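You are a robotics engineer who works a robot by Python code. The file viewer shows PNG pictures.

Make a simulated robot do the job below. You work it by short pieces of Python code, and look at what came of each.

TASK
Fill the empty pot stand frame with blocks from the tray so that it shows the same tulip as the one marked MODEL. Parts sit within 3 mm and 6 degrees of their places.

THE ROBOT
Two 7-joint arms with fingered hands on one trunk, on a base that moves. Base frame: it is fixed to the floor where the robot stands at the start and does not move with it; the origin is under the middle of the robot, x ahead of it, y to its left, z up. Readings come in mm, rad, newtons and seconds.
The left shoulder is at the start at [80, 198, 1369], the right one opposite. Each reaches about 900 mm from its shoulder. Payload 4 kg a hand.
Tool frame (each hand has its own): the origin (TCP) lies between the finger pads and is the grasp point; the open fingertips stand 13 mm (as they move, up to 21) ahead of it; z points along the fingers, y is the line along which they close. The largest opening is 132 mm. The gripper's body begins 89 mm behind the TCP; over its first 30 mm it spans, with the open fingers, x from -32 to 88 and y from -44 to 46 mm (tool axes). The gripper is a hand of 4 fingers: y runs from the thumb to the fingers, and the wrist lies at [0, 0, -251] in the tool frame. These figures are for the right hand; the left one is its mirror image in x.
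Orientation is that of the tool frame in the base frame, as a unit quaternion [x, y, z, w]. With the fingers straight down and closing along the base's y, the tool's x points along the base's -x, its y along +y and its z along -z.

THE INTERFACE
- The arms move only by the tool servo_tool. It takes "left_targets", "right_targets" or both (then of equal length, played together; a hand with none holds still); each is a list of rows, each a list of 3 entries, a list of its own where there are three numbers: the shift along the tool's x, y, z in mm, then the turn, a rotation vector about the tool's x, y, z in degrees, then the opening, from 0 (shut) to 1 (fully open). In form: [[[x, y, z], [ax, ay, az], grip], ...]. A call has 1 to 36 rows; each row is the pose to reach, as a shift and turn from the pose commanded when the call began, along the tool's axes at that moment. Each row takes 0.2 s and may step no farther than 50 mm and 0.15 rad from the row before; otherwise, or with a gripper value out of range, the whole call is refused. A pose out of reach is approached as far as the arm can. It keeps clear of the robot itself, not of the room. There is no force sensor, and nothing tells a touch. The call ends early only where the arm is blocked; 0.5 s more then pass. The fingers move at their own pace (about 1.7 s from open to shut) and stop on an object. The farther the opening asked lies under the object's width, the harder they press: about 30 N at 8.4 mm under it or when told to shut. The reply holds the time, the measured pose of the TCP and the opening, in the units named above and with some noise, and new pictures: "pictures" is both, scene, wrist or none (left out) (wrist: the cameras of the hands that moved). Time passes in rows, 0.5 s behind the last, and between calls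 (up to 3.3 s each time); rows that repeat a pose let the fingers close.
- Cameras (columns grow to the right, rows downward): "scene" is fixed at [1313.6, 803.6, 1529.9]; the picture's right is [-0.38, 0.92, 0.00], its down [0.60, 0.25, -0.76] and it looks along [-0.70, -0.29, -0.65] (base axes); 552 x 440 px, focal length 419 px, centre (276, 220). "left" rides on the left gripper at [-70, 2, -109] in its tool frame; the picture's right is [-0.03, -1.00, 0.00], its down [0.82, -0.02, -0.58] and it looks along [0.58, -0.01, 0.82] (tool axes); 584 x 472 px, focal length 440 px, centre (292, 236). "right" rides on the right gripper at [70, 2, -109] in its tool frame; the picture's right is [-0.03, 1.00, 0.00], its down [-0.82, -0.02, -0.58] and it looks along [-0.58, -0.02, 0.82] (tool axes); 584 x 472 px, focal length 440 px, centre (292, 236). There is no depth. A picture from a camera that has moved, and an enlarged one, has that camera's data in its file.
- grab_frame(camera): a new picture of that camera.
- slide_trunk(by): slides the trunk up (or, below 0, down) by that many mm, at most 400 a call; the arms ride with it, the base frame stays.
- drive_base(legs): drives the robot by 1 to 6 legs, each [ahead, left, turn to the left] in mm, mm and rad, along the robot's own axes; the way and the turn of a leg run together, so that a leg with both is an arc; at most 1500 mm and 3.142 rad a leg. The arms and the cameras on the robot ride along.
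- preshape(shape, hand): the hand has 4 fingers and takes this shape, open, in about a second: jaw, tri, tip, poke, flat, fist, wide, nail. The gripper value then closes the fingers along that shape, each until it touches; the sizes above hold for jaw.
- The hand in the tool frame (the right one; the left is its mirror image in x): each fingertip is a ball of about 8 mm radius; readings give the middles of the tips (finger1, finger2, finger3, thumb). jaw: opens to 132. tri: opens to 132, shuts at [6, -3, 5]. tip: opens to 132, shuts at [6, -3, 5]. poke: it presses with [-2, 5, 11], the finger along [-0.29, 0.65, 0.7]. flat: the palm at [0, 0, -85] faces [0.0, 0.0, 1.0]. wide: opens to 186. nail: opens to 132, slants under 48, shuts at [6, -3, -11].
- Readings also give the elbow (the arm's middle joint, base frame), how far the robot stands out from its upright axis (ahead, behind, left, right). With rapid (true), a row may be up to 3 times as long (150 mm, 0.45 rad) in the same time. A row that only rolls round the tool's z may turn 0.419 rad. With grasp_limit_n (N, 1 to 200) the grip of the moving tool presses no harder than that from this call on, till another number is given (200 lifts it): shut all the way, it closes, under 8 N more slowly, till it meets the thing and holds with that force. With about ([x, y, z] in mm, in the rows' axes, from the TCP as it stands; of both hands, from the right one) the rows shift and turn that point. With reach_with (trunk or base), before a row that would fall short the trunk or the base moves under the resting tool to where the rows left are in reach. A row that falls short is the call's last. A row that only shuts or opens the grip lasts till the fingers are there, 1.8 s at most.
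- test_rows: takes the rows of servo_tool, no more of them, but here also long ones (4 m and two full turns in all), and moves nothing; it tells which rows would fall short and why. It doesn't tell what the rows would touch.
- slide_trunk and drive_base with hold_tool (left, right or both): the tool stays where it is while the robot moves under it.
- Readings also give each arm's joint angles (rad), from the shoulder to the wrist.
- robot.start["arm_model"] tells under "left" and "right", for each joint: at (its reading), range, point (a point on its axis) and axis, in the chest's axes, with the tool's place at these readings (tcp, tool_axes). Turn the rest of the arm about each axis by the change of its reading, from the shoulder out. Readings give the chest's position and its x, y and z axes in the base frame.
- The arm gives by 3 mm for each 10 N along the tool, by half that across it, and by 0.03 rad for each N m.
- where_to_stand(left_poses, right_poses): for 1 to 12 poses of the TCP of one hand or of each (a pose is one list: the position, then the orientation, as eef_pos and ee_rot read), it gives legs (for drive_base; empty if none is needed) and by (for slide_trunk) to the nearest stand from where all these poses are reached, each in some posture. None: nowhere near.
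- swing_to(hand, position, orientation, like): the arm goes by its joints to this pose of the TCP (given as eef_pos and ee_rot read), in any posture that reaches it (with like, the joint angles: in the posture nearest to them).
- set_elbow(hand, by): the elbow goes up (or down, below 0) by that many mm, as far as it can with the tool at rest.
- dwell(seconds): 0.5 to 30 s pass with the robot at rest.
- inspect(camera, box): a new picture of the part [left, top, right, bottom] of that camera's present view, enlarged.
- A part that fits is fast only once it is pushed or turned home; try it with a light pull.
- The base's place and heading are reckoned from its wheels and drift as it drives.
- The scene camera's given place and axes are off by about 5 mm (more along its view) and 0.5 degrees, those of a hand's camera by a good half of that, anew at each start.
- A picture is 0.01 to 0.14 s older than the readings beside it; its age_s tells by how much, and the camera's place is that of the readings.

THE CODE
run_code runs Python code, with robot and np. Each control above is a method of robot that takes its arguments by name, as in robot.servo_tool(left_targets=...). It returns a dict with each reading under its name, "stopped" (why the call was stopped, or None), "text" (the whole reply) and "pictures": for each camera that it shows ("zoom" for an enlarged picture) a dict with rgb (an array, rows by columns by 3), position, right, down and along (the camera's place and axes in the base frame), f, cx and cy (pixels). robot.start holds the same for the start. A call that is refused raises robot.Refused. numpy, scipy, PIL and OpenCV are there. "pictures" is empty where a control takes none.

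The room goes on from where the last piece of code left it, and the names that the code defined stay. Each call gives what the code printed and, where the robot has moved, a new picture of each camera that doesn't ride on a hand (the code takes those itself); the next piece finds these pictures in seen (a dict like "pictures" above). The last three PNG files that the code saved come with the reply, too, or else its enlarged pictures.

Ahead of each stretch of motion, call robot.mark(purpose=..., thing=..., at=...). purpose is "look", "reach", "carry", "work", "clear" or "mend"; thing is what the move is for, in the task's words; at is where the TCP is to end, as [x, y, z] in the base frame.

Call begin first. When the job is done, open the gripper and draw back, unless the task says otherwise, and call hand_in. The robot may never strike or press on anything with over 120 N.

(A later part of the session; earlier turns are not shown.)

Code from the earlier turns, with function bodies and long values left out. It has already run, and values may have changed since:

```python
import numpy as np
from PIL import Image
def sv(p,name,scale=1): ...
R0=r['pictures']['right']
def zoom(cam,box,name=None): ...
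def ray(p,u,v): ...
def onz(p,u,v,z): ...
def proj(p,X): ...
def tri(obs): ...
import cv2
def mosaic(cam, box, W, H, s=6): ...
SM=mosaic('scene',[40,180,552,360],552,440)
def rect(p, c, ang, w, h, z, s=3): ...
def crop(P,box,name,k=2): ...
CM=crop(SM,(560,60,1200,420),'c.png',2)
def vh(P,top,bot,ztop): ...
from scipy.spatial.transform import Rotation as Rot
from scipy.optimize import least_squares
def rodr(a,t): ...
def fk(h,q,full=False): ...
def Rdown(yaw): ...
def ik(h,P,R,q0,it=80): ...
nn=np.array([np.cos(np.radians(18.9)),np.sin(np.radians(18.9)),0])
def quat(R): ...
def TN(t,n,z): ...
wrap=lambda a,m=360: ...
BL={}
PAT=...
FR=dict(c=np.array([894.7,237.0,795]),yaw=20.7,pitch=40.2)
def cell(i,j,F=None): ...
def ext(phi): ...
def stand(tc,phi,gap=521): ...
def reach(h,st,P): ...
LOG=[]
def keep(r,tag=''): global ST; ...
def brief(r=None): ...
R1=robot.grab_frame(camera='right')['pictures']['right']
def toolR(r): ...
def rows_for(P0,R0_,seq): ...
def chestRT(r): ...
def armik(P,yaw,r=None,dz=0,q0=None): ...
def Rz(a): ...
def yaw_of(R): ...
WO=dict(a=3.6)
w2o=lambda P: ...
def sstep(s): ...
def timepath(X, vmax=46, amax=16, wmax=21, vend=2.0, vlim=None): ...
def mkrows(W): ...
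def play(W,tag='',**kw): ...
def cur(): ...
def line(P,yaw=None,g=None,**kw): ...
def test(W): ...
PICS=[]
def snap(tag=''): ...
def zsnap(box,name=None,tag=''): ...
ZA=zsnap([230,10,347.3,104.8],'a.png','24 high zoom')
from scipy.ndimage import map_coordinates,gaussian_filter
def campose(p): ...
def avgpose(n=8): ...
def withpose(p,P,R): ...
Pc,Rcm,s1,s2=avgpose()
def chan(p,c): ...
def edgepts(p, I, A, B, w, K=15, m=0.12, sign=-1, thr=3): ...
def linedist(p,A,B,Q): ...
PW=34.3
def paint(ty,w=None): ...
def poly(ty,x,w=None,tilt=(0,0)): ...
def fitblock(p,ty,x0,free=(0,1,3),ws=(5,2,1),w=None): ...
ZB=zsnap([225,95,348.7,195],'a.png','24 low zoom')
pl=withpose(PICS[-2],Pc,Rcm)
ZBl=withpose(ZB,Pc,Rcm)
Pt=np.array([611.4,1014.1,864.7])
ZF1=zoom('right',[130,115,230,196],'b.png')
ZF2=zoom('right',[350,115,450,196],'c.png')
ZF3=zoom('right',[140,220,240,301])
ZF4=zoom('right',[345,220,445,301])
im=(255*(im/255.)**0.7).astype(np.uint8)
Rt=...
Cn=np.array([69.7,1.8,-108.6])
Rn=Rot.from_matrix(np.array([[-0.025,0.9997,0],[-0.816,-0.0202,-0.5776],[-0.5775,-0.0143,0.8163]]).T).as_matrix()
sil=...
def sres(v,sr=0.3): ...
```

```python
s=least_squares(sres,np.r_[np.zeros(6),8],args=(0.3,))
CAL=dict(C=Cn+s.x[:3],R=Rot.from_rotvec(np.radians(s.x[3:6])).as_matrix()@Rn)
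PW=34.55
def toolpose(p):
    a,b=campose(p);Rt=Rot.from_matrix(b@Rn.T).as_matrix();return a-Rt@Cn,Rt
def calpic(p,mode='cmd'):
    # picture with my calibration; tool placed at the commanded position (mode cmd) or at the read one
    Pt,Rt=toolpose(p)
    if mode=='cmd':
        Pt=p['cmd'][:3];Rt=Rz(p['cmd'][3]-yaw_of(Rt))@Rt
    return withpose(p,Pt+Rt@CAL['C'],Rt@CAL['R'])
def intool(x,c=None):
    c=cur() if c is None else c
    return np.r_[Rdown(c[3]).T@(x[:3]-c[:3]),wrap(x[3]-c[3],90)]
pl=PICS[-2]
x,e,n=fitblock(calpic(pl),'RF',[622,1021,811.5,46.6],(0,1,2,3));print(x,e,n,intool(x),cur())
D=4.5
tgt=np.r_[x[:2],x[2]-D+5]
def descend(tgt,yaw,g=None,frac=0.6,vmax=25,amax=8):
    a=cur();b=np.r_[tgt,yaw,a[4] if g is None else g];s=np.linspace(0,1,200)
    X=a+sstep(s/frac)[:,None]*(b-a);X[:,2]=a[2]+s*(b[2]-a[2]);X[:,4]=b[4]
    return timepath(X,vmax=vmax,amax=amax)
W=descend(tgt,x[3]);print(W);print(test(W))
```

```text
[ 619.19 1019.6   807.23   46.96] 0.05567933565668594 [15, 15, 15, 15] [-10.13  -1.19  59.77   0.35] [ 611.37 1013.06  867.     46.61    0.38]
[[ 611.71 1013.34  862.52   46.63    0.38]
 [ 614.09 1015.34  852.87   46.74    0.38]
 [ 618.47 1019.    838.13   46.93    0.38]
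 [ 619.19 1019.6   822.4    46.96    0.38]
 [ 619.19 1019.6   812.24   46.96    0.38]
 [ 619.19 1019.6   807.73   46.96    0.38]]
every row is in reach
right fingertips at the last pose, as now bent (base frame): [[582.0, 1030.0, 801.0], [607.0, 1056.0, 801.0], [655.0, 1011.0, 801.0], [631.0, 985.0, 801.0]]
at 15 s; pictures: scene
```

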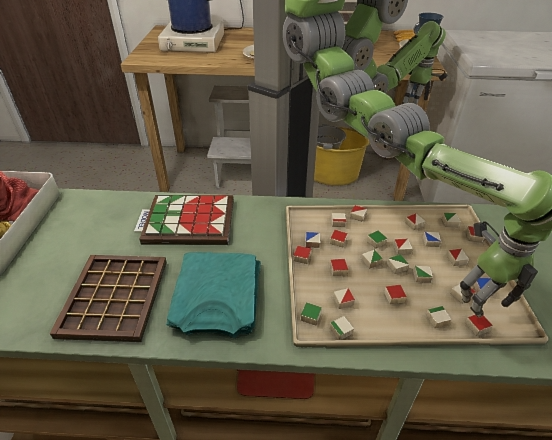

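```python
Zr=zsnap([100,130,400,300],'a.png','rim')
Zr=calpic(Zr)
no=Rz(WO['a'])@nn
for z in (792,796,800,804):
    print(z,'outer',[round(float((onz(calpic(PICS[0]),u/1.5,v/1.5,z)-x[:3])@no),1) for u,v in [(0,25),(400,152),(570,206)]],[round(float((onz(calpic(pl),u/1.5,v/1.5,z)-x[:3])@no),1) for u,v in [(0,228),(380,333),(548,379)]])
im,f=rect(Zr,x[:2],WO['a']+22.56,160,120,800,6)
for tp in [(18,33),(-18,33),(18,-33),(-18,-33)]:
    q=x[:3]+Rdown(x[3])@np.array([*tp,0]);a=np.radians(WO['a']+22.56);d=q-x[:3]
    cv2.circle(im,(int((d[:2]@[-np.sin(a),np.cos(a)]+80)*6),int((d[:2]@[np.cos(a),np.sin(a)]+60)*6)),48,(0,0,255),1)
Image.fromarray(im).save('b.png')
crop(SM,(2400,780,3072,1060),'c.png',2);
```

```text
792 outer [56.7, 40.2, 32.1] [49.5, 41.4, 37.1]
796 outer [55.2, 38.9, 30.9] [46.7, 38.9, 34.7]
800 outer [53.7, 37.7, 29.7] [44.0, 36.3, 32.2]
804 outer [52.3, 36.4, 28.5] [41.2, 33.7, 29.7]
at 15 s; pictures: a.png, b.png, c.png
```

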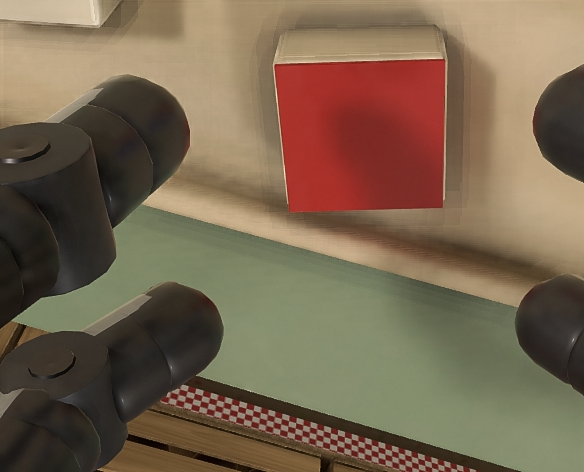

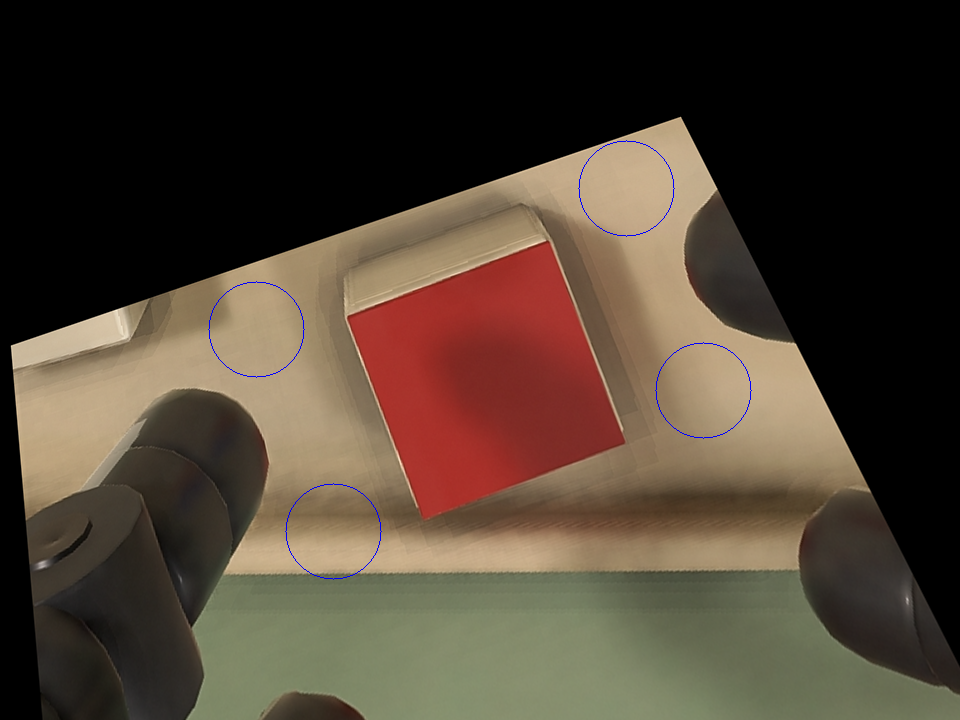

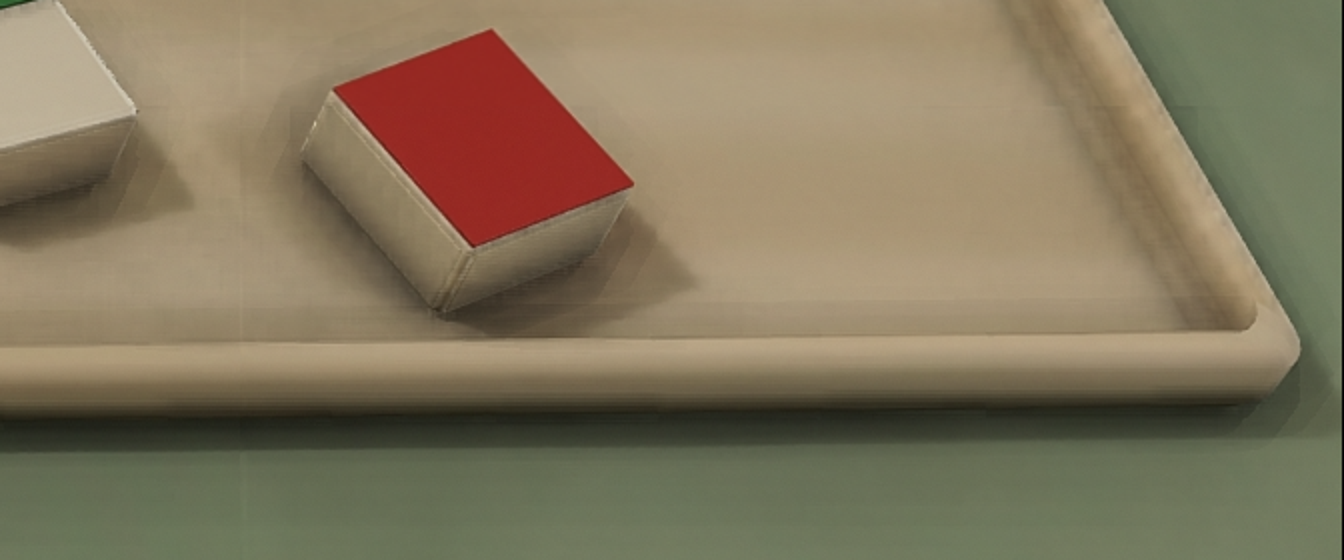

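```python
CQ=crop(SM,(2400,780,3072,1060),'c.png',2)
xs,e,n=fitblock(SM,'RF',[668,991,807.2,43],(0,1,3));print(xs,e,n)
print(fitblock(SM,'RF',xs,(0,1,2,3)))
A=onz(CQ,0,344,798);B=onz(CQ,1240,330,798);d=(B-A)/np.linalg.norm(B-A);nw=np.array([d[1],-d[0],0]);print(np.degrees(np.arctan2(nw[1],nw[0])))
Zr0=calpic(pl);A=onz(Zr0,0,228/1.5,798);B=onz(Zr0,548/1.5,379/1.5,798);d=(B-A)/np.linalg.norm(B-A);no=np.array([d[1],-d[0],0]);print(np.degrees(np.arctan2(no[1],no[0])))
for name,P_,uv,ref,nv in [('scene inner',CQ,(450,340),xs,nw),('scene outer low',CQ,(450,413),xs,nw),('scene floor foot of block',CQ,(440,314),xs,nw),('hand low',Zr0,(380/1.5,333/1.5),x,no),('hand high',calpic(PICS[0]),(400/1.5,152/1.5),x,no)]:
    print(name,[(dz,round(float((onz(P_,*uv,ref[2]+dz)-ref[:3])@nv),1)) for dz in (-22,-18,-14,-10,-6)])
```

```text
[667.18 993.13 807.2   43.61] 0.4436939961251886 [15, 15, 15, 15]
(array([673.53, 991.25, 814.31,  43.63]), np.float64(0.058718686978567435), [15, 15, 15, 15])
23.302352265711864
26.50236945521345
scene inner [(-22, 26.0), (-18, 28.6), (-14, 31.3), (-10, 33.9), (-6, 36.6)]
scene outer low [(-22, 40.2), (-18, 42.8), (-14, 45.4), (-10, 47.9), (-6, 50.5)]
scene floor foot of block [(-22, 20.8), (-18, 23.5), (-14, 26.2), (-10, 28.8), (-6, 31.5)]
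hand low [(-22, 45.7), (-18, 43.1), (-14, 40.5), (-10, 37.9), (-6, 35.2)]
hand high [(-22, 42.2), (-18, 40.9), (-14, 39.5), (-10, 38.2), (-6, 36.9)]
at 15 s; pictures: c.png
```

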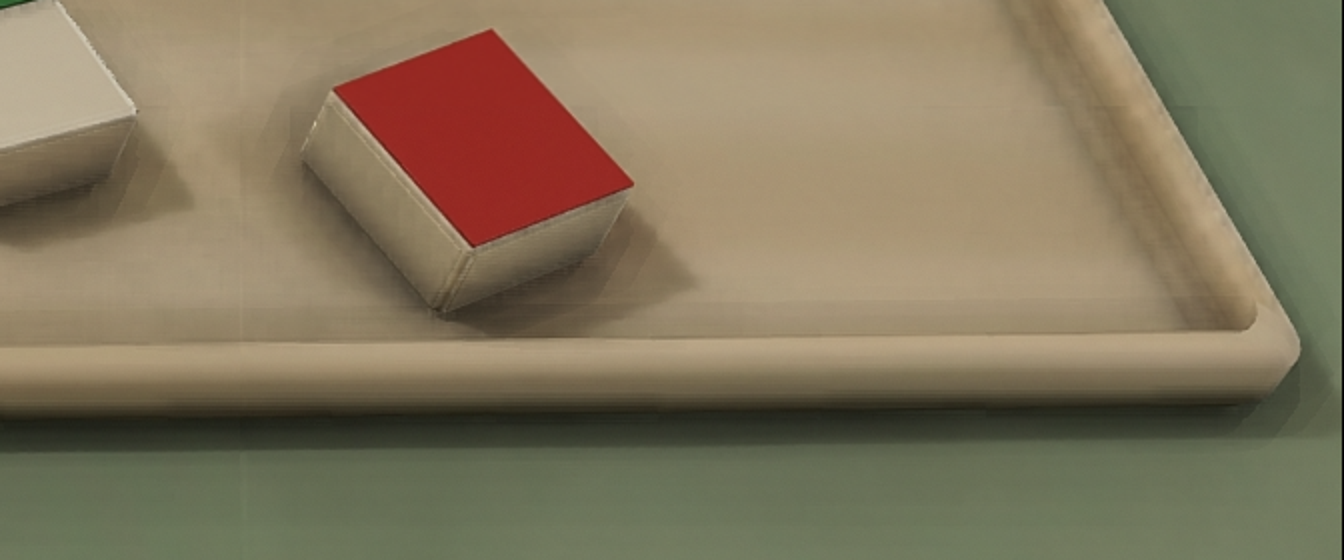

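```python
tgt=np.r_[x[:2],x[2]-4.0+5]+Rdown(x[3])@np.array([2.5,1.0,0])
W=descend(tgt,x[3],43/132)
robot.mark(purpose='reach',thing='red block in the tray',at=tgt.tolist())
r=play(W,'down24');brief();print(cur())
p=snap('at24');sv(p,'a.png',1.5)
x1,e,n=fitblock(calpic(p),'RF',x,(0,1,2,3));print(x1,e,n,intool(x1))
print(toolpose(p)[0])
Z=zoom('scene',[440,270,532,343.3],'b.png')
```

```text
t 16.7 stopped None pos [614.7, 1019.7, 807.4] yaw 47.03 zaxis [-0.0029, -0.0034] w 42.1
  q [0.386, 1.044, 0.115, 0.417, 2.522, 1.92, 1.155] elbow [454.8, 759.0, 1096.2] base [91.1, 443.5, 1.409] chest [86.5, 443.2, 1213.0]
  tips [[18.1, 28.4, 5.3], [-18.1, 28.6, 4.5], [-17.9, -28.7, 5.3], [18.7, -30.4, 5.6]]
[ 616.76 1018.46  808.23   46.96    0.33]
[ 621.57 1020.16  807.56   46.83] 0.12827678215791505 [15, 15, 15, 15] [-4.53 -2.36  0.68 -0.13]
[ 614.14 1019.12  807.91]
at 17 s; pictures: scene, a.png, b.png
```

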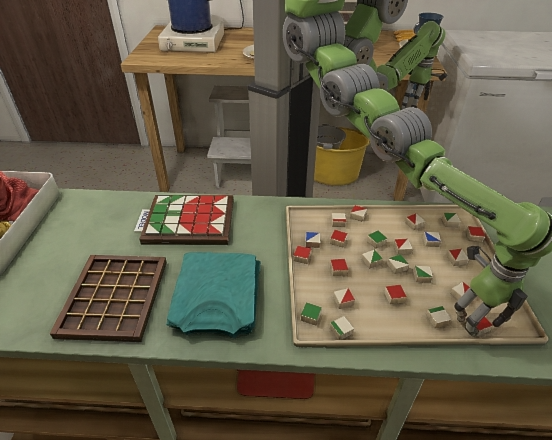

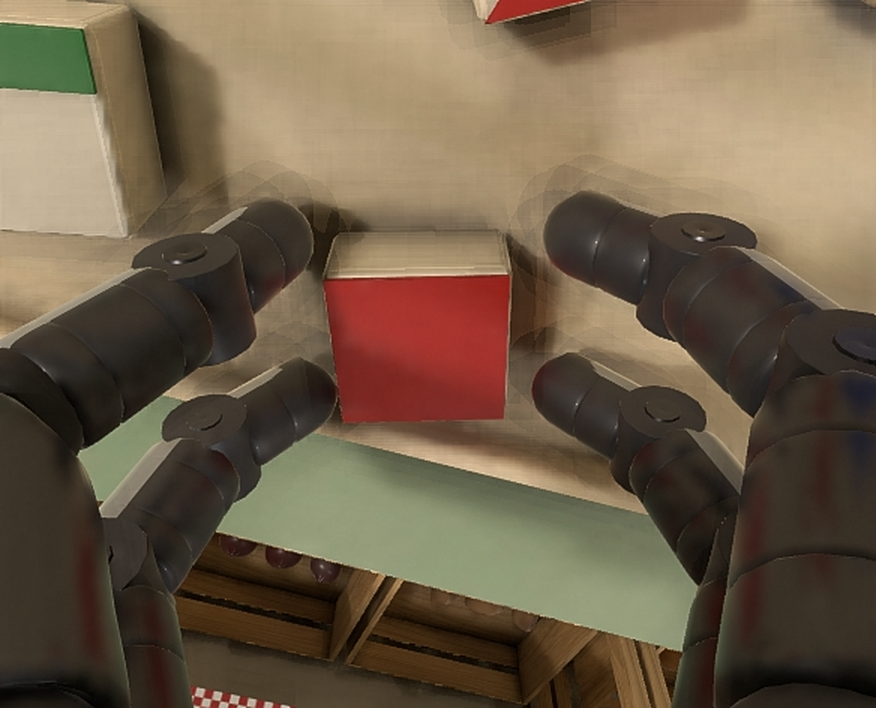

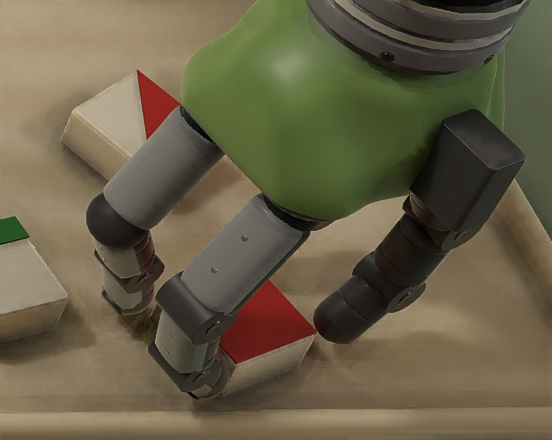

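```python
a=cur();b=a.copy();b[:3]+=Rdown(a[3])@np.array([-2.2,-1.2,0]);
c_=b.copy();c_[4]=29/132
W=np.array([b,c_,c_])
r=play(W,'close24',grasp_limit_n=14);brief()
p=snap('held24');sv(p,'a.png',1.5)
x1,e,n=fitblock(calpic(p),'RF',x1,(0,1,2,3));print(x1,e,n,intool(x1))
Zq=zsnap([170,120,400,306],'b.png','held zoom')
```

```text
t 18.1 stopped None pos [617.1, 1020.3, 805.9] yaw 47.03 zaxis [-0.0029, -0.0034] w 30.0
  q [0.387, 1.086, 0.072, 0.396, 2.539, 1.887, 1.169] elbow [455.0, 759.0, 1100.9] base [91.1, 443.5, 1.409] chest [86.4, 443.1, 1213.0]
  tips [[17.5, 20.1, 3.9], [-17.7, 23.0, 5.3], [-18.3, -25.3, 5.0], [19.0, -17.8, 3.1]]
[ 625.28 1020.92  808.43   52.39] 0.274090303256577 [15, 14, 15, 15] [-5.42 -3.36 -0.2   5.42]
at 18 s; pictures: scene, a.png, b.png
```

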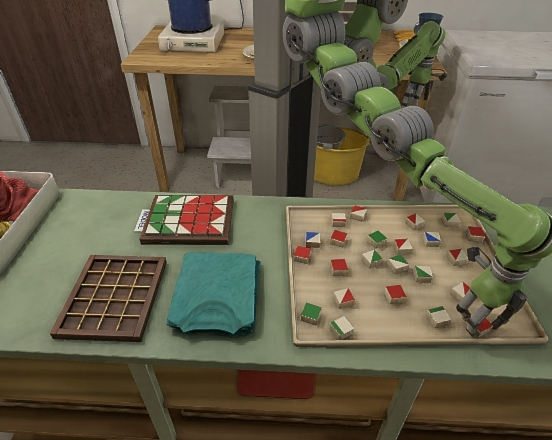

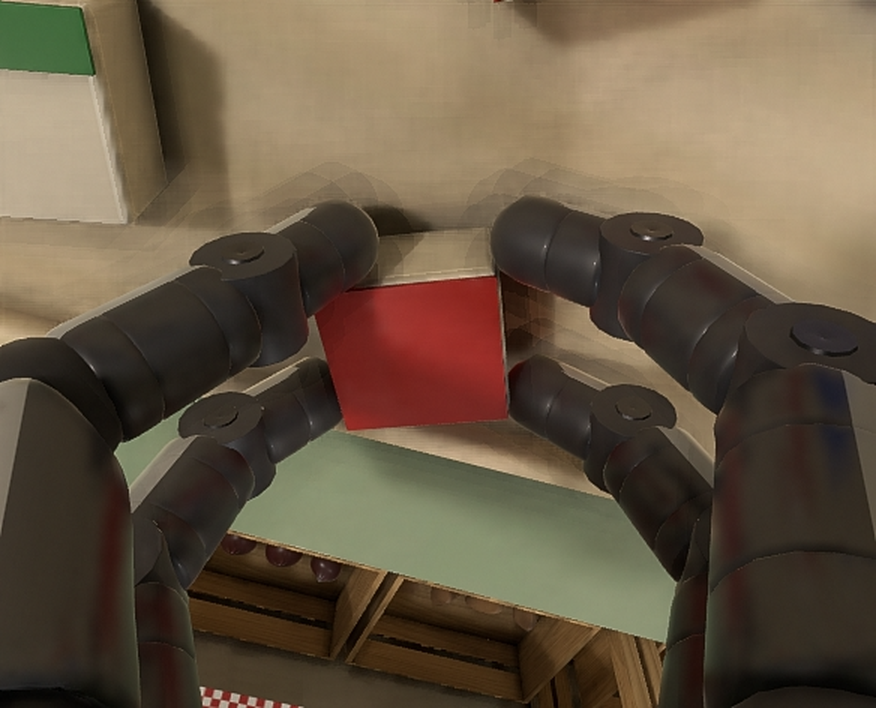

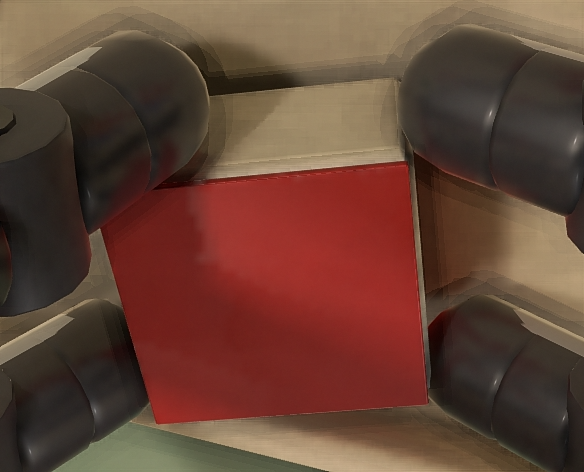

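```python
WO['a']=3.3;WO['t']=np.array([620.5,1020.3,0])-Rz(3.3)@np.r_[BL[24]['p'][:2],0]
def carry(P1,yaw1,g=None,zc=868,v0=14,v1=0,a0=110,a1=110,gat=0.0,**kw):
    a=cur();P0=a[:3];P1=np.array(P1,float);L=np.linalg.norm(P1[:2]-P0[:2]);u=(P1[:2]-P0[:2])/L
    a0=min(a0,L/2);a1=min(a1,L/2);th=np.linspace(0,np.pi/2,80)
    za=P0[2]+v0;zb=P1[2]+v1;zc=max(zc,za,zb)
    d=np.r_[np.zeros(20),a0*(1-np.cos(th)),np.linspace(a0,L-a1,100),L-a1+a1*np.sin(th),np.full(20,L)]
    z=np.r_[np.linspace(P0[2],za,20),za+(zc-za)*np.sin(th),np.full(100,zc),zb+(zc-zb)*np.cos(th),np.linspace(zb,P1[2],20)]
    s=d/L;yw=a[3]+(yaw1-a[3])*(0.5*s+0.5*sstep(s))
    X=np.c_[P0[:2]+d[:,None]*u,z,yw,np.full(len(d),a[4])]
    W=timepath(X,**kw)
    if g is not None: W[int(gat*len(W)):,4]=g
    return W
INH=intool(x1)
def tcp_for(C,yawb,inh):
    yw=yawb-inh[3];return np.asarray(C)-Rdown(yw)@inh[:3],yw
C=w2o(cell(2,2));C[2]=850
Pg,yw=tcp_for(C,20.7+3.3,INH);print(Pg,yw)
W=carry(Pg,yw);print(len(W));print(W[[0,1,2,3,4,5,-4,-3,-2,-1]]);print(test(W))
Pl=Pg.copy();Pl[2]=812
print(armik(Pl,yw))
```

```text
[872.92 299.24 849.8 ] 18.57725363794828
21
[[ 619.13 1019.25  817.4    46.96    0.22]
 [ 621.67 1012.06  838.97   46.82    0.22]
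 [ 632.57  981.14  857.67   46.1     0.22]
 [ 646.8   940.77  866.62   44.95    0.22]
 [ 661.34  899.5   868.     43.55    0.22]
 [ 675.91  858.17  868.     41.97    0.22]
 [ 850.68  362.34  866.54   20.13    0.22]
 [ 863.25  326.67  862.13   19.18    0.22]
 [ 870.83  305.18  855.87   18.7     0.22]
 [ 872.92  299.24  849.8    18.58    0.22]]
every row is in reach
right fingertips at the last pose, as now bent (base frame): [[850.0, 314.0, 844.0], [883.0, 328.0, 843.0], [899.0, 282.0, 843.0], [861.0, 277.0, 845.0]]
(array([1.73, 0.9 , 0.35, 0.37, 2.5 , 1.97, 0.28]), np.float64(0.007011830387269912))
at 18 s; pictures: scene
```

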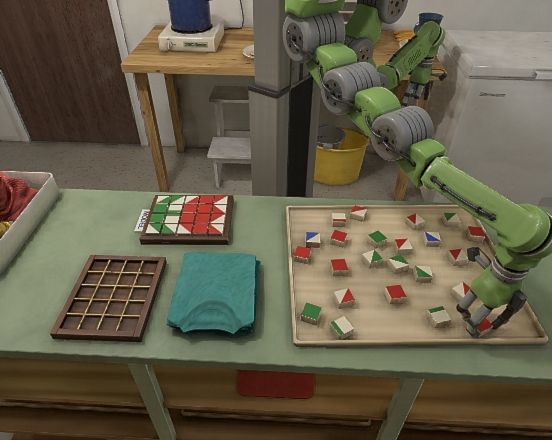

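```python
W=carry(Pg,yw,v0=20,zc=872)
robot.mark(purpose='carry',thing='red block',at=Pl.tolist())
r=play(W,'carry24');brief();print(cur())
p=snap('hover22');sv(p,'a.png',2)
def block_guess(inh,th0=0):
    c=cur();return np.r_[c[:3]+Rdown(c[3])@inh[:3],c[3]+inh[3]+th0]
x1,e,n=fitblock(calpic(p),'RF',block_guess(INH),(0,1,2,3),ws=(2,1,1));print(x1,e,n,intool(x1))
Z=zoom('scene',[45,220,195,340],'b.png')
```

```text
t 23.5 stopped None pos [870.3, 302.4, 847.7] yaw 18.64 zaxis [0.0, 0.0] w 29.5
  q [1.723, 0.848, 0.436, 0.408, 2.433, 2.089, 0.218] elbow [574.8, 398.7, 1098.2] base [91.1, 443.5, 1.409] chest [88.3, 441.3, 1223.3]
  tips [[17.9, 19.1, 2.8], [-17.7, 23.0, 5.3], [-17.8, -25.5, 4.2], [19.2, -17.5, 3.6]]
[872.92 299.24 849.8   18.58   0.22]
[878.3  298.18 850.96  25.84] 0.6000617653420814 [15, 15, 14, 15] [-4.76 -2.72 -1.16  7.26]
at 24 s; pictures: scene, a.png, b.png
```

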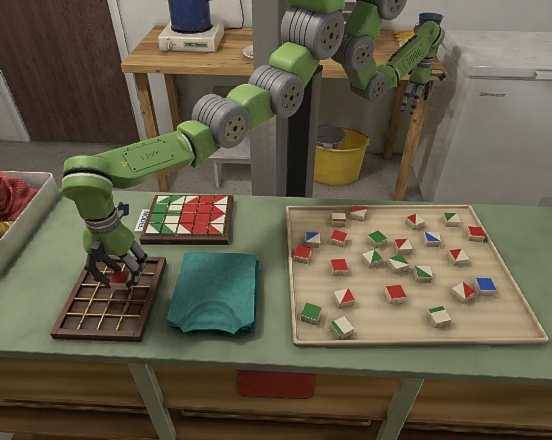

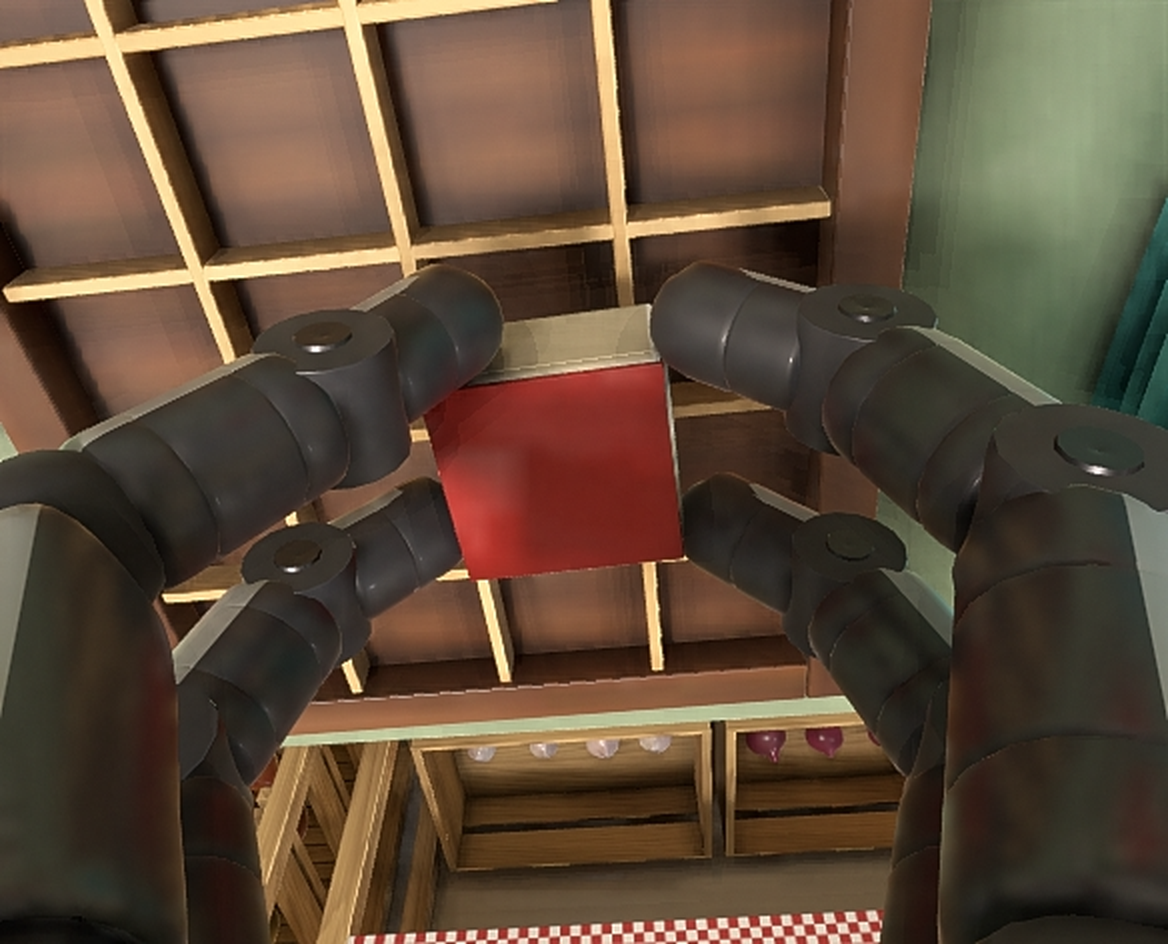

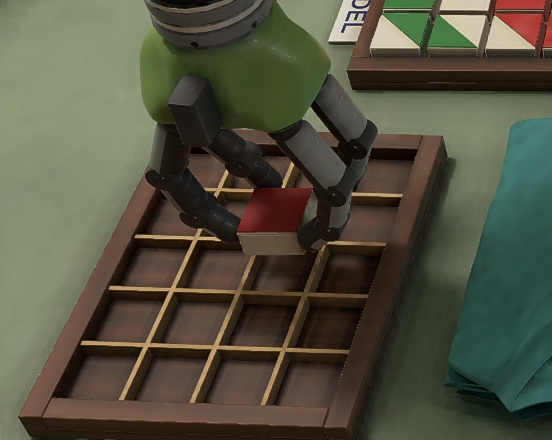

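```python
# model blocks in the scene picture: paint width against pitch, and the pattern
MP={}
for (i,j),(ty,th) in PAT.items():
    a_,b_=3-j,i
    o=onz(CM,*(365,115),813);ex=(onz(CM,*(235,462),813)-o)/3;ey=(onz(CM,*(1052,118),813)-o)/4
    c0=o+a_*ex+b_*ey;yaw0=np.degrees(np.arctan2(ey[1],ey[0]))
    xx,e,n=fitblock(SM,ty,np.r_[c0,yaw0+th],(0,1,3),ws=(3,1.5,1))
    I=chan(SM,ty[0]);V=poly(ty,xx);E=[edgepts(SM,I,V[k],V[(k+1)%len(V)],1) for k in range(len(V))]
    s=least_squares(lambda v:np.concatenate([linedist(SM,poly(ty,np.r_[v[:2],813,v[2]],v[3])[k],poly(ty,np.r_[v[:2],813,v[2]],v[3])[(k+1)%len(V)],E[k]) for k in range(len(V))]),np.r_[xx[:2],xx[3],34.5],loss='soft_l1',f_scale=.5)
    MP[i,j]=s.x;print((i,j),ty,s.x,round(wrap(s.x[2]-yaw0-th),1),round(e,2),n)
A=np.array([[1,i,j] for i,j in MP]);B=np.array([v[:2] for v in MP.values()]);co=np.linalg.lstsq(A,B,rcond=None)[0];print(np.linalg.norm(co[1:],axis=1),np.abs(A@co-B).max())
im,f=rect(SM,FR['c'][:2],20.7,220,260,804,5)
Image.fromarray(im).save('a.png')
ZH=zsnap([190,125,400,294.7],'b.png','held zoom')
```

```text
(0, 3) GT [575.56 155.74  22.54  35.03] 0.4 0.16 [15, 15, 15]
(0, 2) GF [612.7  171.24 112.5   35.19] 0.3 0.57 [15, 15, 15, 15]
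(0, 1) GF [649.96 186.79 112.48  35.16] 0.3 0.57 [15, 15, 15, 15]
(0, 0) GT [687.36 202.28 112.25  35.2 ] 0.1 0.37 [15, 15, 15]
(1, 3) GT [560.07 193.06 202.51  35.35] 0.4 0.34 [15, 15, 15]
(1, 2) GS [597.94 208.69  22.56  34.99] 0.4 0.4 [15, 15, 15, 15]
(1, 1) GS [634.77 223.89 201.97  35.05] -0.2 0.34 [15, 15, 15, 15]
(1, 0) GT [672.63 239.83 292.22  35.  ] 0.1 0.26 [15, 15, 15]
(2, 3) RT [545.18 230.33  22.44  34.84] 0.3 0.12 [15, 15, 15]
(2, 2) RF [582.34 245.71 112.41  35.09] 0.3 0.48 [15, 15, 15, 15]
(2, 1) RF [619.86 261.32 112.49  35.13] 0.3 0.57 [15, 15, 15, 15]
(2, 0) RT [657.15 276.69 112.26  35.2 ] 0.1 0.36 [15, 15, 15]
(3, 0) RF [642.04 314.06 112.53  34.99] 0.4 0.47 [15, 15, 15, 15]
(3, 1) RF [604.7  298.51 112.49  35.04] 0.3 0.46 [15, 15, 15, 15]
(3, 2) RF [567.28 282.95 112.37  35.11] 0.2 0.54 [15, 15, 15, 15]
(3, 3) RF [529.76 267.39 112.66  35.1 ] 0.5 0.54 [15, 15, 15, 15]
(4, 3) RT [514.47 304.9  202.39  35.55] 0.2 0.42 [15, 15, 15]
(4, 2) RT [552.52 320.32 292.12  34.94] -0.0 0.21 [15, 15, 15]
(4, 1) RT [589.4  335.9  202.56  35.31] 0.4 0.36 [15, 15, 15]
(4, 0) RT [627.35 351.51 292.38  35.09] 0.2 0.27 [15, 15, 15]
[40.22 40.5 ] 0.36090040055023564
at 24 s; pictures: a.png, b.png
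```

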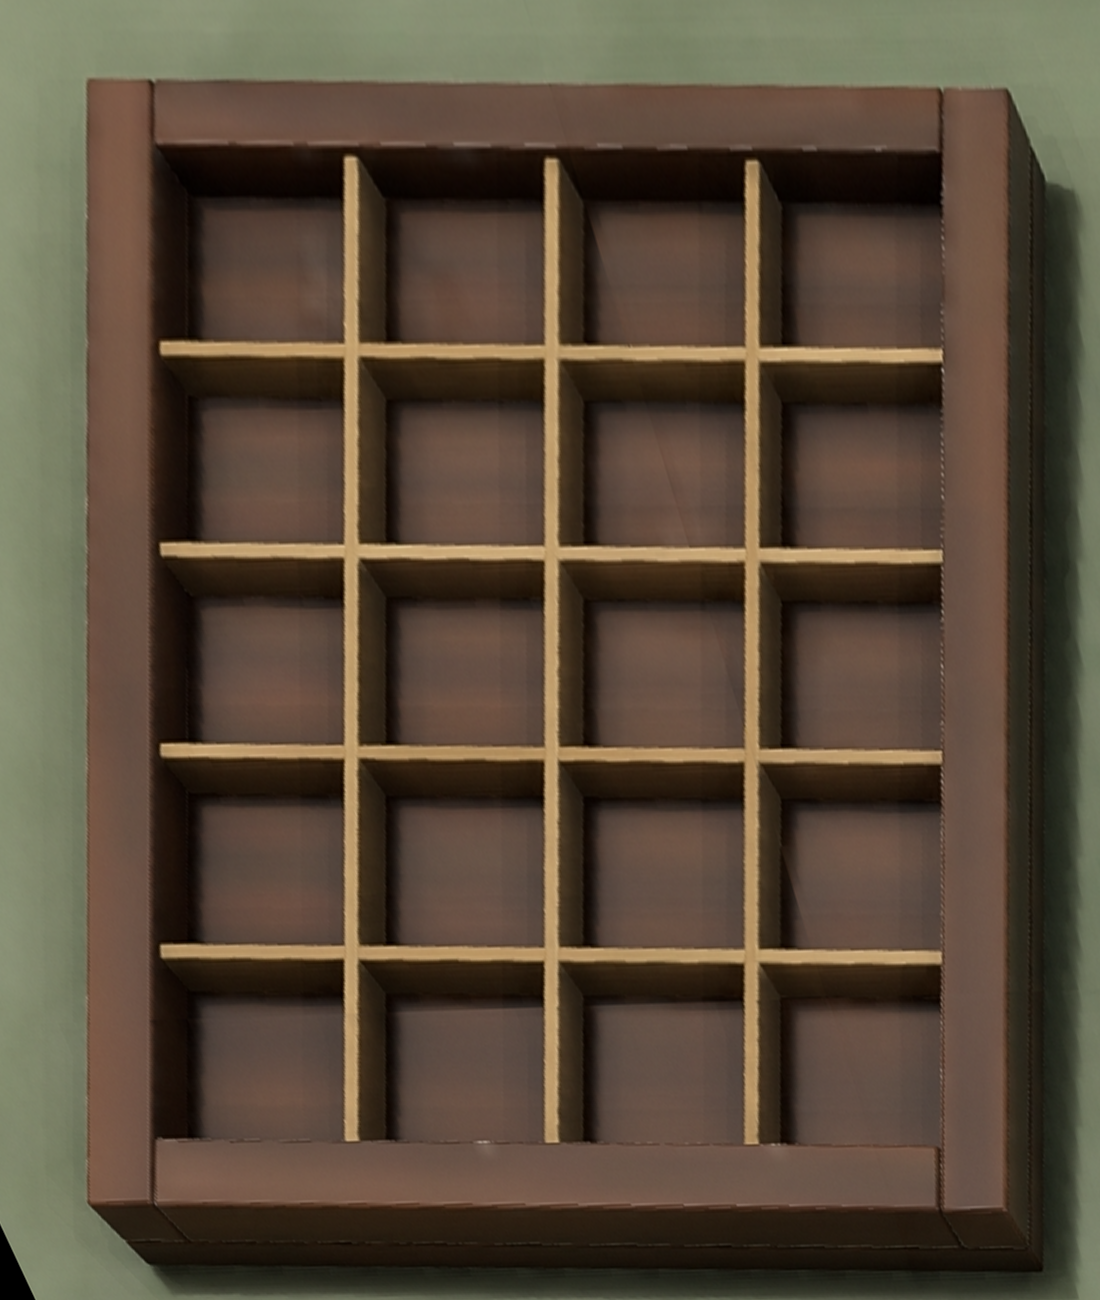

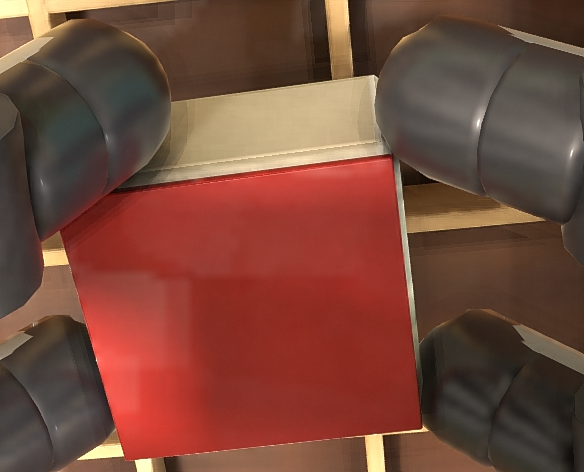

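```python
PW=34.45;PTH=0.5;BW=35.0;BH=18.0
G=dict(pitch=40.0,dw=2.8,dh=9.0,rh=11.0,ou=111.5,ov=91.5)
def pose6(x): return Rot.from_rotvec(np.radians([x[4],x[5],0])).as_matrix()@Rz(x[3])
def bedges(ty,x,cam):
    # paint outline; an edge whose side faces the camera shows lower by the paint's thickness
    R=pose6(x);c=paint(ty);V=np.c_[c,np.zeros(len(c))]@R.T+x[:3];o=[]
    for i in range(len(V)):
        A,B=V[i],V[(i+1)%len(V)];n=np.cross(B-A,R[:,2])
        dz=R[:,2]*PTH*((cam-A)@n>0);o.append((A-dz,B-dz))
    return o
def fitb(p,ty,x0,free=(0,1,2,3,4,5),ws=(3,1.2,0.7),K=21,prior=None,verbose=False):
    I=chan(p,ty[0]);x=np.r_[x0,np.zeros(6-len(x0))].astype(float);free=list(free);cam=np.array(p['position']);xp=x.copy()
    for wd in ws:
        ed=bedges(ty,x,cam);E=[edgepts(p,I,A,B,wd,K=K,thr=3,m=0.08) for A,B in ed]
        sc=p['f']/np.linalg.norm(cam-x[:3])
        def res(v):
            y=x.copy();y[free]=v
            r_=np.concatenate([linedist(p,A,B,e) for (A,B),e in zip(bedges(ty,y,cam),E)])/sc/0.05
            return r_ if prior is None else np.r_[r_,(y-xp)/prior]
        s=least_squares(res,x[free],loss='cauchy',f_scale=1.0 if wd<2 else 4.0);x[free]=s.x
    N=sum(len(e) for e in E);rr=s.fun[:N]*0.05;k=np.cumsum([0]+[len(e) for e in E])
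    return x,np.median(np.abs(rr)),[int((np.abs(rr[k[i]:k[i+1]])<0.15).sum()) for i in range(len(E))]
FM=np.zeros((472,584),np.uint8)
for pg in ([(0,440),(60,425),(250,330),(280,300),(360,290),(430,250),(490,255),(520,320),(500,480),(480,570),(380,630),(365,670),(300,750),(280,944),(0,944)],
           [(640,320),(660,260),(710,245),(850,268),(930,290),(950,330),(1070,385),(1168,395),(1168,944),(880,944),(875,770),(790,665),(770,620),(675,560),(672,470)]):
    cv2.fillPoly(FM,[(np.array(pg)/2).astype(np.int32)],1)
FM=cv2.dilate(FM,np.ones((11,31),np.uint8))
def hitbox(cam,X,c,R,h):
    o=R.T@(cam-c);d=(X-cam)@R;d=np.where(np.abs(d)<1e-9,1e-9,d)
    t1=(-h-o)/d;t2=(h-o)/d;tn=np.minimum(t1,t2).max(1);tf=np.maximum(t1,t2).min(1)
    return (tn<tf)&(tn<0.999)&(tf>0)
SEATED=set()
def fedges(g):
    P_=g['pitch'];w=g['dw']/2;o=[]   # (A,B,channel,sign,kind), outward normal to the right of travel
    for i in range(5):
        for j in range(4):
            u=(i-2)*P_;v=(j-1.5)*P_;a=P_/2-w;b=P_/2-3.5;h=g['dh']
            if i<4:o.append(((u+a,v+b,h),(u+a,v-b,h),'L',-1,'d'))
            if i>0:o.append(((u-a,v-b,h),(u-a,v+b,h),'L',-1,'d'))
            if j<3:o.append(((u-b,v+a,h),(u+b,v+a,h),'L',-1,'d'))
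            if j>0:o.append(((u+b,v-a,h),(u-b,v-a,h),'L',-1,'d'))
    U,V,h=g['ou'],g['ov'],g['rh'];cs=np.array([(U,V,h),(-U,V,h),(-U,-V,h),(U,-V,h)])
    for k in range(4):
        A,B=cs[k],cs[(k+1)%4]
        for m in range(5):o.append((A+(B-A)*m/5,A+(B-A)*(m+1)/5,'R',-1,'r'))
    return [(np.array(a,float),np.array(b,float),c,s,k) for a,b,c,s,k in o]
def fitframe(p,f0,held=None,free=(0,1,2,3),ws=(2.5,1.2,0.7),gfree=(),fmask=True,draw=None,rim=True):
    Is={c:chan(p,c) for c in 'LR'};f=np.r_[f0,np.zeros(6-len(f0))].astype(float);free=list(free);cam=np.array(p['position']);g=dict(G)
    for wd in ws:
        R=pose6(f);obs=[];boxes=[(f[:3]+R@np.array([(i-2)*40,(j-1.5)*40,9.]),R,np.array([19.,19,9.8])) for i,j in SEATED]
        for sx in(-1,1):
            boxes+=[(f[:3]+R@np.array([sx*105.,0,5.5]),R,np.array([6.5,91.5,5.4])),(f[:3]+R@np.array([0,sx*85.,5.5]),R,np.array([111.5,6.5,5.4]))]
        if held is not None: Rb=pose6(held);boxes.append((held[:3]-Rb[:,2]*9,Rb,np.array([19.5,19.5,10.5])))
        for k,(a,b,c,sg,kind) in enumerate(fedges(g)):
            A,B=f[:3]+R@a,f[:3]+R@b;n=np.cross(B-A,R[:,2]);facing=(cam-A)@n>0
            if kind=='r' and (facing or not rim): continue
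            if min((A-cam)@p['along'],(B-cam)@p['along'])<20: continue
            Q=edgepts(p,Is[c],A,B,wd,K=7,m=0.05,sign=sg,thr=2.5)
            if not len(Q): continue
            X=np.array([onz(p,*q,A[2]) for q in Q]);X=A+np.outer((X-A)@(B-A)/((B-A)@(B-A)),B-A);ok=np.ones(len(Q),bool)
            for bx in boxes: ok&=~hitbox(cam,X,*bx)
            if fmask:
                q0=np.clip(((Q-[p['cx'],p['cy']])/p['f']*440.3+[292,236]).astype(int),0,[583,471]);ok&=FM[q0[:,1],q0[:,0]]==0
            if ok.sum()>=2: obs.append((k,Q[ok],p['f']/np.linalg.norm(cam-A),0.5 if facing else 1))
        def res(v):
            y=f.copy();y[free]=v[:len(free)];gg=dict(g);gg.update(zip(gfree,v[len(free):]));ed=fedges(gg) if gfree else ED;R=pose6(y)
            return np.concatenate([linedist(p,y[:3]+R@ed[k][0],y[:3]+R@ed[k][1],Q)/sc*w for k,Q,sc,w in obs])/0.1
        ED=fedges(g)
        s=least_squares(res,np.r_[f[free],[g[k] for k in gfree]],loss='cauchy',f_scale=1.5 if wd<2 else 5);f[free]=s.x[:len(free)];g.update(zip(gfree,s.x[len(free):]))
    if draw:
        k_=2 if p['rgb'].shape[1]<800 else 1;im=cv2.resize(np.asarray(p['rgb']).astype(np.uint8),None,fx=k_,fy=k_,interpolation=cv2.INTER_CUBIC);i0=0
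        for k,Q,sc,w in obs:
            for q in Q: cv2.circle(im,tuple((q*k_).astype(int).tolist()),2,(0,255,255) if abs(s.fun[i0])<2.5 else (255,0,255),-1);i0+=1
        Image.fromarray(im).save(draw)
    sd=np.sqrt(np.diag(np.linalg.pinv(s.jac.T@s.jac)))
    return f,dict(err=round(float(np.median(np.abs(s.fun))*.1),3),n=len(s.fun),inl=int((np.abs(s.fun)<2.5).sum()),sd=np.round(sd,2).tolist(),g={k:round(float(g[k]),2) for k in gfree})
ph=calpic(PICS[-2]);zh=calpic(ZH)
for q in (ph,zh):
    xb,e,n=fitb(q,'RF',x1);print(xb,e,n)
# rough start from crossings seen in the picture
cr={(0,-40):(625,433),(-20,0):(405,259),(-20,40):(620,228),(-20,-40):(199,283),(-60,0):(349,15),(-60,-40):(108,40)}
del cr[(0,-40)]
Xc=np.array([onz(ph,u/2,v/2,803) for u,v in cr.values()]);print(Xc,np.linalg.norm(Xc[0]-Xc[1]),np.linalg.norm(Xc[0]-Xc[3]))
d=Xc[1]-Xc[2];ya=np.degrees(np.arctan2(-d[0],d[1]));f0=np.r_[Xc[0]+Rz(ya)@[20,0,-9],ya];print(f0,w2o(FR['c']))
f,info=fitframe(ph,f0,xb,draw='a.png');print(f,info)
f6,info=fitframe(ph,f,xb,free=range(6),gfree=('dw','ou','ov'),ws=(1.5,0.8),draw='a.png');print(f6,info)
```

```text
[878.78 298.35 850.39  25.56   1.03  -1.34] 0.024267022702103003 [21, 15, 17, 21]
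[878.69 298.36 850.39  25.46   1.29  -1.61] 0.013234873473345173 [21, 13, 20, 21]
[[871.9  266.29 803.  ]
 [854.98 301.95 803.  ]
 [887.62 230.65 803.  ]
 [835.02 250.72 803.  ]
 [849.72 214.72 803.  ]] 39.47638785101856 40.03759380464169
[890.09 274.61 794.    24.59] [887.3  279.43 795.  ]
[891.14 273.76 789.16  23.17   0.     0.  ] {'err': 0.084, 'n': 171, 'inl': 142, 'sd': [0.03, 0.03, 0.06, 0.02], 'g': {}}
[890.88 273.79 789.86  23.13  -0.1    0.29] {'err': 0.029, 'n': 170, 'inl': 169, 'sd': [0.03, 0.02, 0.07, 0.02, 0.06, 0.08, 0.03, 0.26, 0.06], 'g': {'dw': 2.88, 'ou': 111.34, 'ov': 91.8}}
at 24 s; pictures: a.png
```

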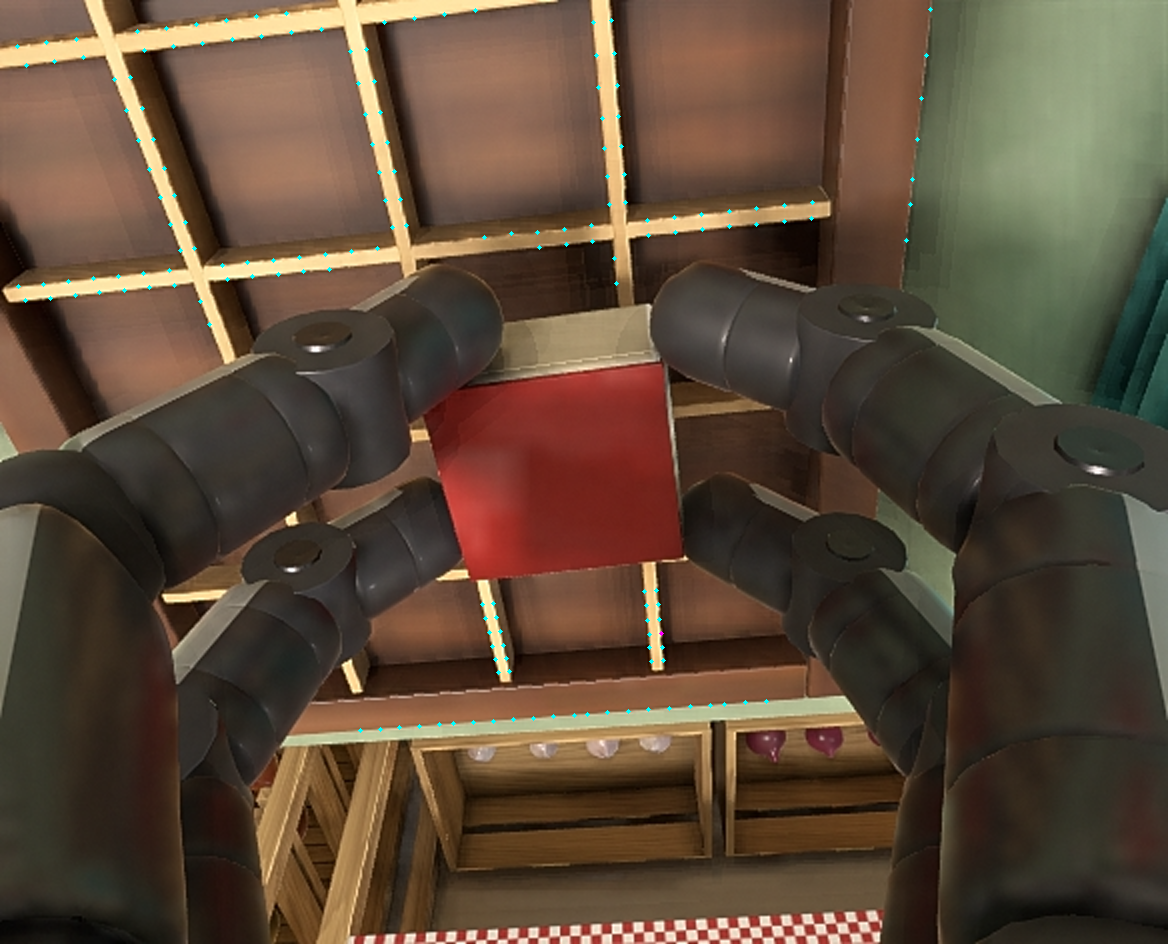

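```python
G.update(dw=2.88,ou=111.4,ov=91.6)
FO=f6.copy();FO[4:]=0     # frame in the present reckoned frame
def rel(f,xb,ij):
    R=pose6(f);Rb=pose6(xb);bot=xb[:3]-Rb[:,2]*BH
    d=R.T@(bot-f[:3])-[(ij[0]-2)*40,(ij[1]-1.5)*40,0];Rr=R.T@Rb
    return np.r_[d,wrap(np.degrees(np.arctan2(Rr[1,0],Rr[0,0]))-PAT[ij][1],90 if PAT[ij][0][1]=='F' else 360),np.degrees(Rr[:2,2])]
def corrected(f,xb,ij,h):
    # commanded pose that puts the block's bottom over the cell's middle at height h above the cell's floor
    e=rel(f,xb,ij);c=cur();bot=xb[:3]-pose6(xb)[:,2]*BH
    dP=Rz(f[3])@np.array([-e[0],-e[1],h-e[2]])
    return bot+dP+Rz(-e[3])@(c[:3]-bot),c[3]-e[3]
xb=fitb(zh,'RF',x1)[0]
print(rel(f6,xb,(2,2)))
Pg,yw=corrected(f6,xb,(2,2),12.5);print(Pg,yw)
W=descend(Pg,yw,frac=0.7,vmax=16,amax=5);print(W)
TILT=[]
def measure(ty,ij,xb0,name='a.png',v=True):
    global FO
    p=snap('place');zq=zsnap([185,120,405,297.8],None,'place zoom')
    xb,e,n=fitb(calpic(zq),ty,xb0,ws=(2.5,1,0.6))
    f,info=fitframe(calpic(p),FO,xb,ws=(4,2))
    f,info=fitframe(calpic(p),f,xb,free=range(6),ws=(1.2,0.7),draw=name)
    er=rel(f,xb,ij);TILT.append((cur()[3],f[4:],info['sd'][4:]))
    if v: print('block',xb,round(e,3),n,'inhand',intool(xb));print('frame',f,info);print('REL',er)
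    return f,xb,er
def moved(xb,c0):
    c=cur();return np.r_[c[:3]+Rz(c[3]-c0[3])@(xb[:3]-c0[:3]),xb[3]+c[3]-c0[3],(Rz(c[3]-c0[3])@np.r_[xb[4:6],0])[:2]]
c0=cur();r=play(W,'pre22');brief();print(cur())
f,xb,er=measure('RF',(2,2),moved(xb,c0))
Z=zoom('scene',[75,255,167,328.3],'b.png')
```

```text
[-1.15  7.58 42.53  2.32 -2.29 -0.54]
[876.98 292.98 819.78] 16.257838727131578
[[873.22 298.78 846.31  18.41   0.22]
 [874.83 296.3  839.72  17.49   0.22]
 [876.9  293.11 830.55  16.3    0.22]
 [876.98 292.98 823.33  16.26   0.22]
 [876.98 292.98 819.78  16.26   0.22]]
t 24.9 stopped None pos [877.8, 294.2, 817.7] yaw 16.10 zaxis [-0.0006, 0.004] w 30.2
  q [1.733, 0.977, 0.225, 0.382, 2.515, 1.932, 0.342] elbow [587.0, 390.1, 1102.4] base [91.1, 443.5, 1.409] chest [88.4, 441.2, 1223.3]
  tips [[17.2, 21.0, 4.7], [-18.2, 24.2, 4.9], [-17.8, -25.5, 4.2], [18.8, -20.1, 5.3]]
[876.98 292.98 819.78  16.26   0.22]
block [882.45 292.79 820.68  22.27   0.18  -0.28] 0.015 [21, 17, 21, 21] inhand [-5.19 -1.71 -0.9   6.01]
frame [887.4  276.34 789.35  23.51  -0.04   0.51] {'err': 0.043, 'n': 180, 'inl': 180, 'sd': [0.02, 0.02, 0.03, 0.02, 0.04, 0.02], 'g': {}}
REL [ 2.01 -2.88 13.29 -1.24 -0.82  0.12]
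at 25 s; pictures: scene, a.png, b.png
```

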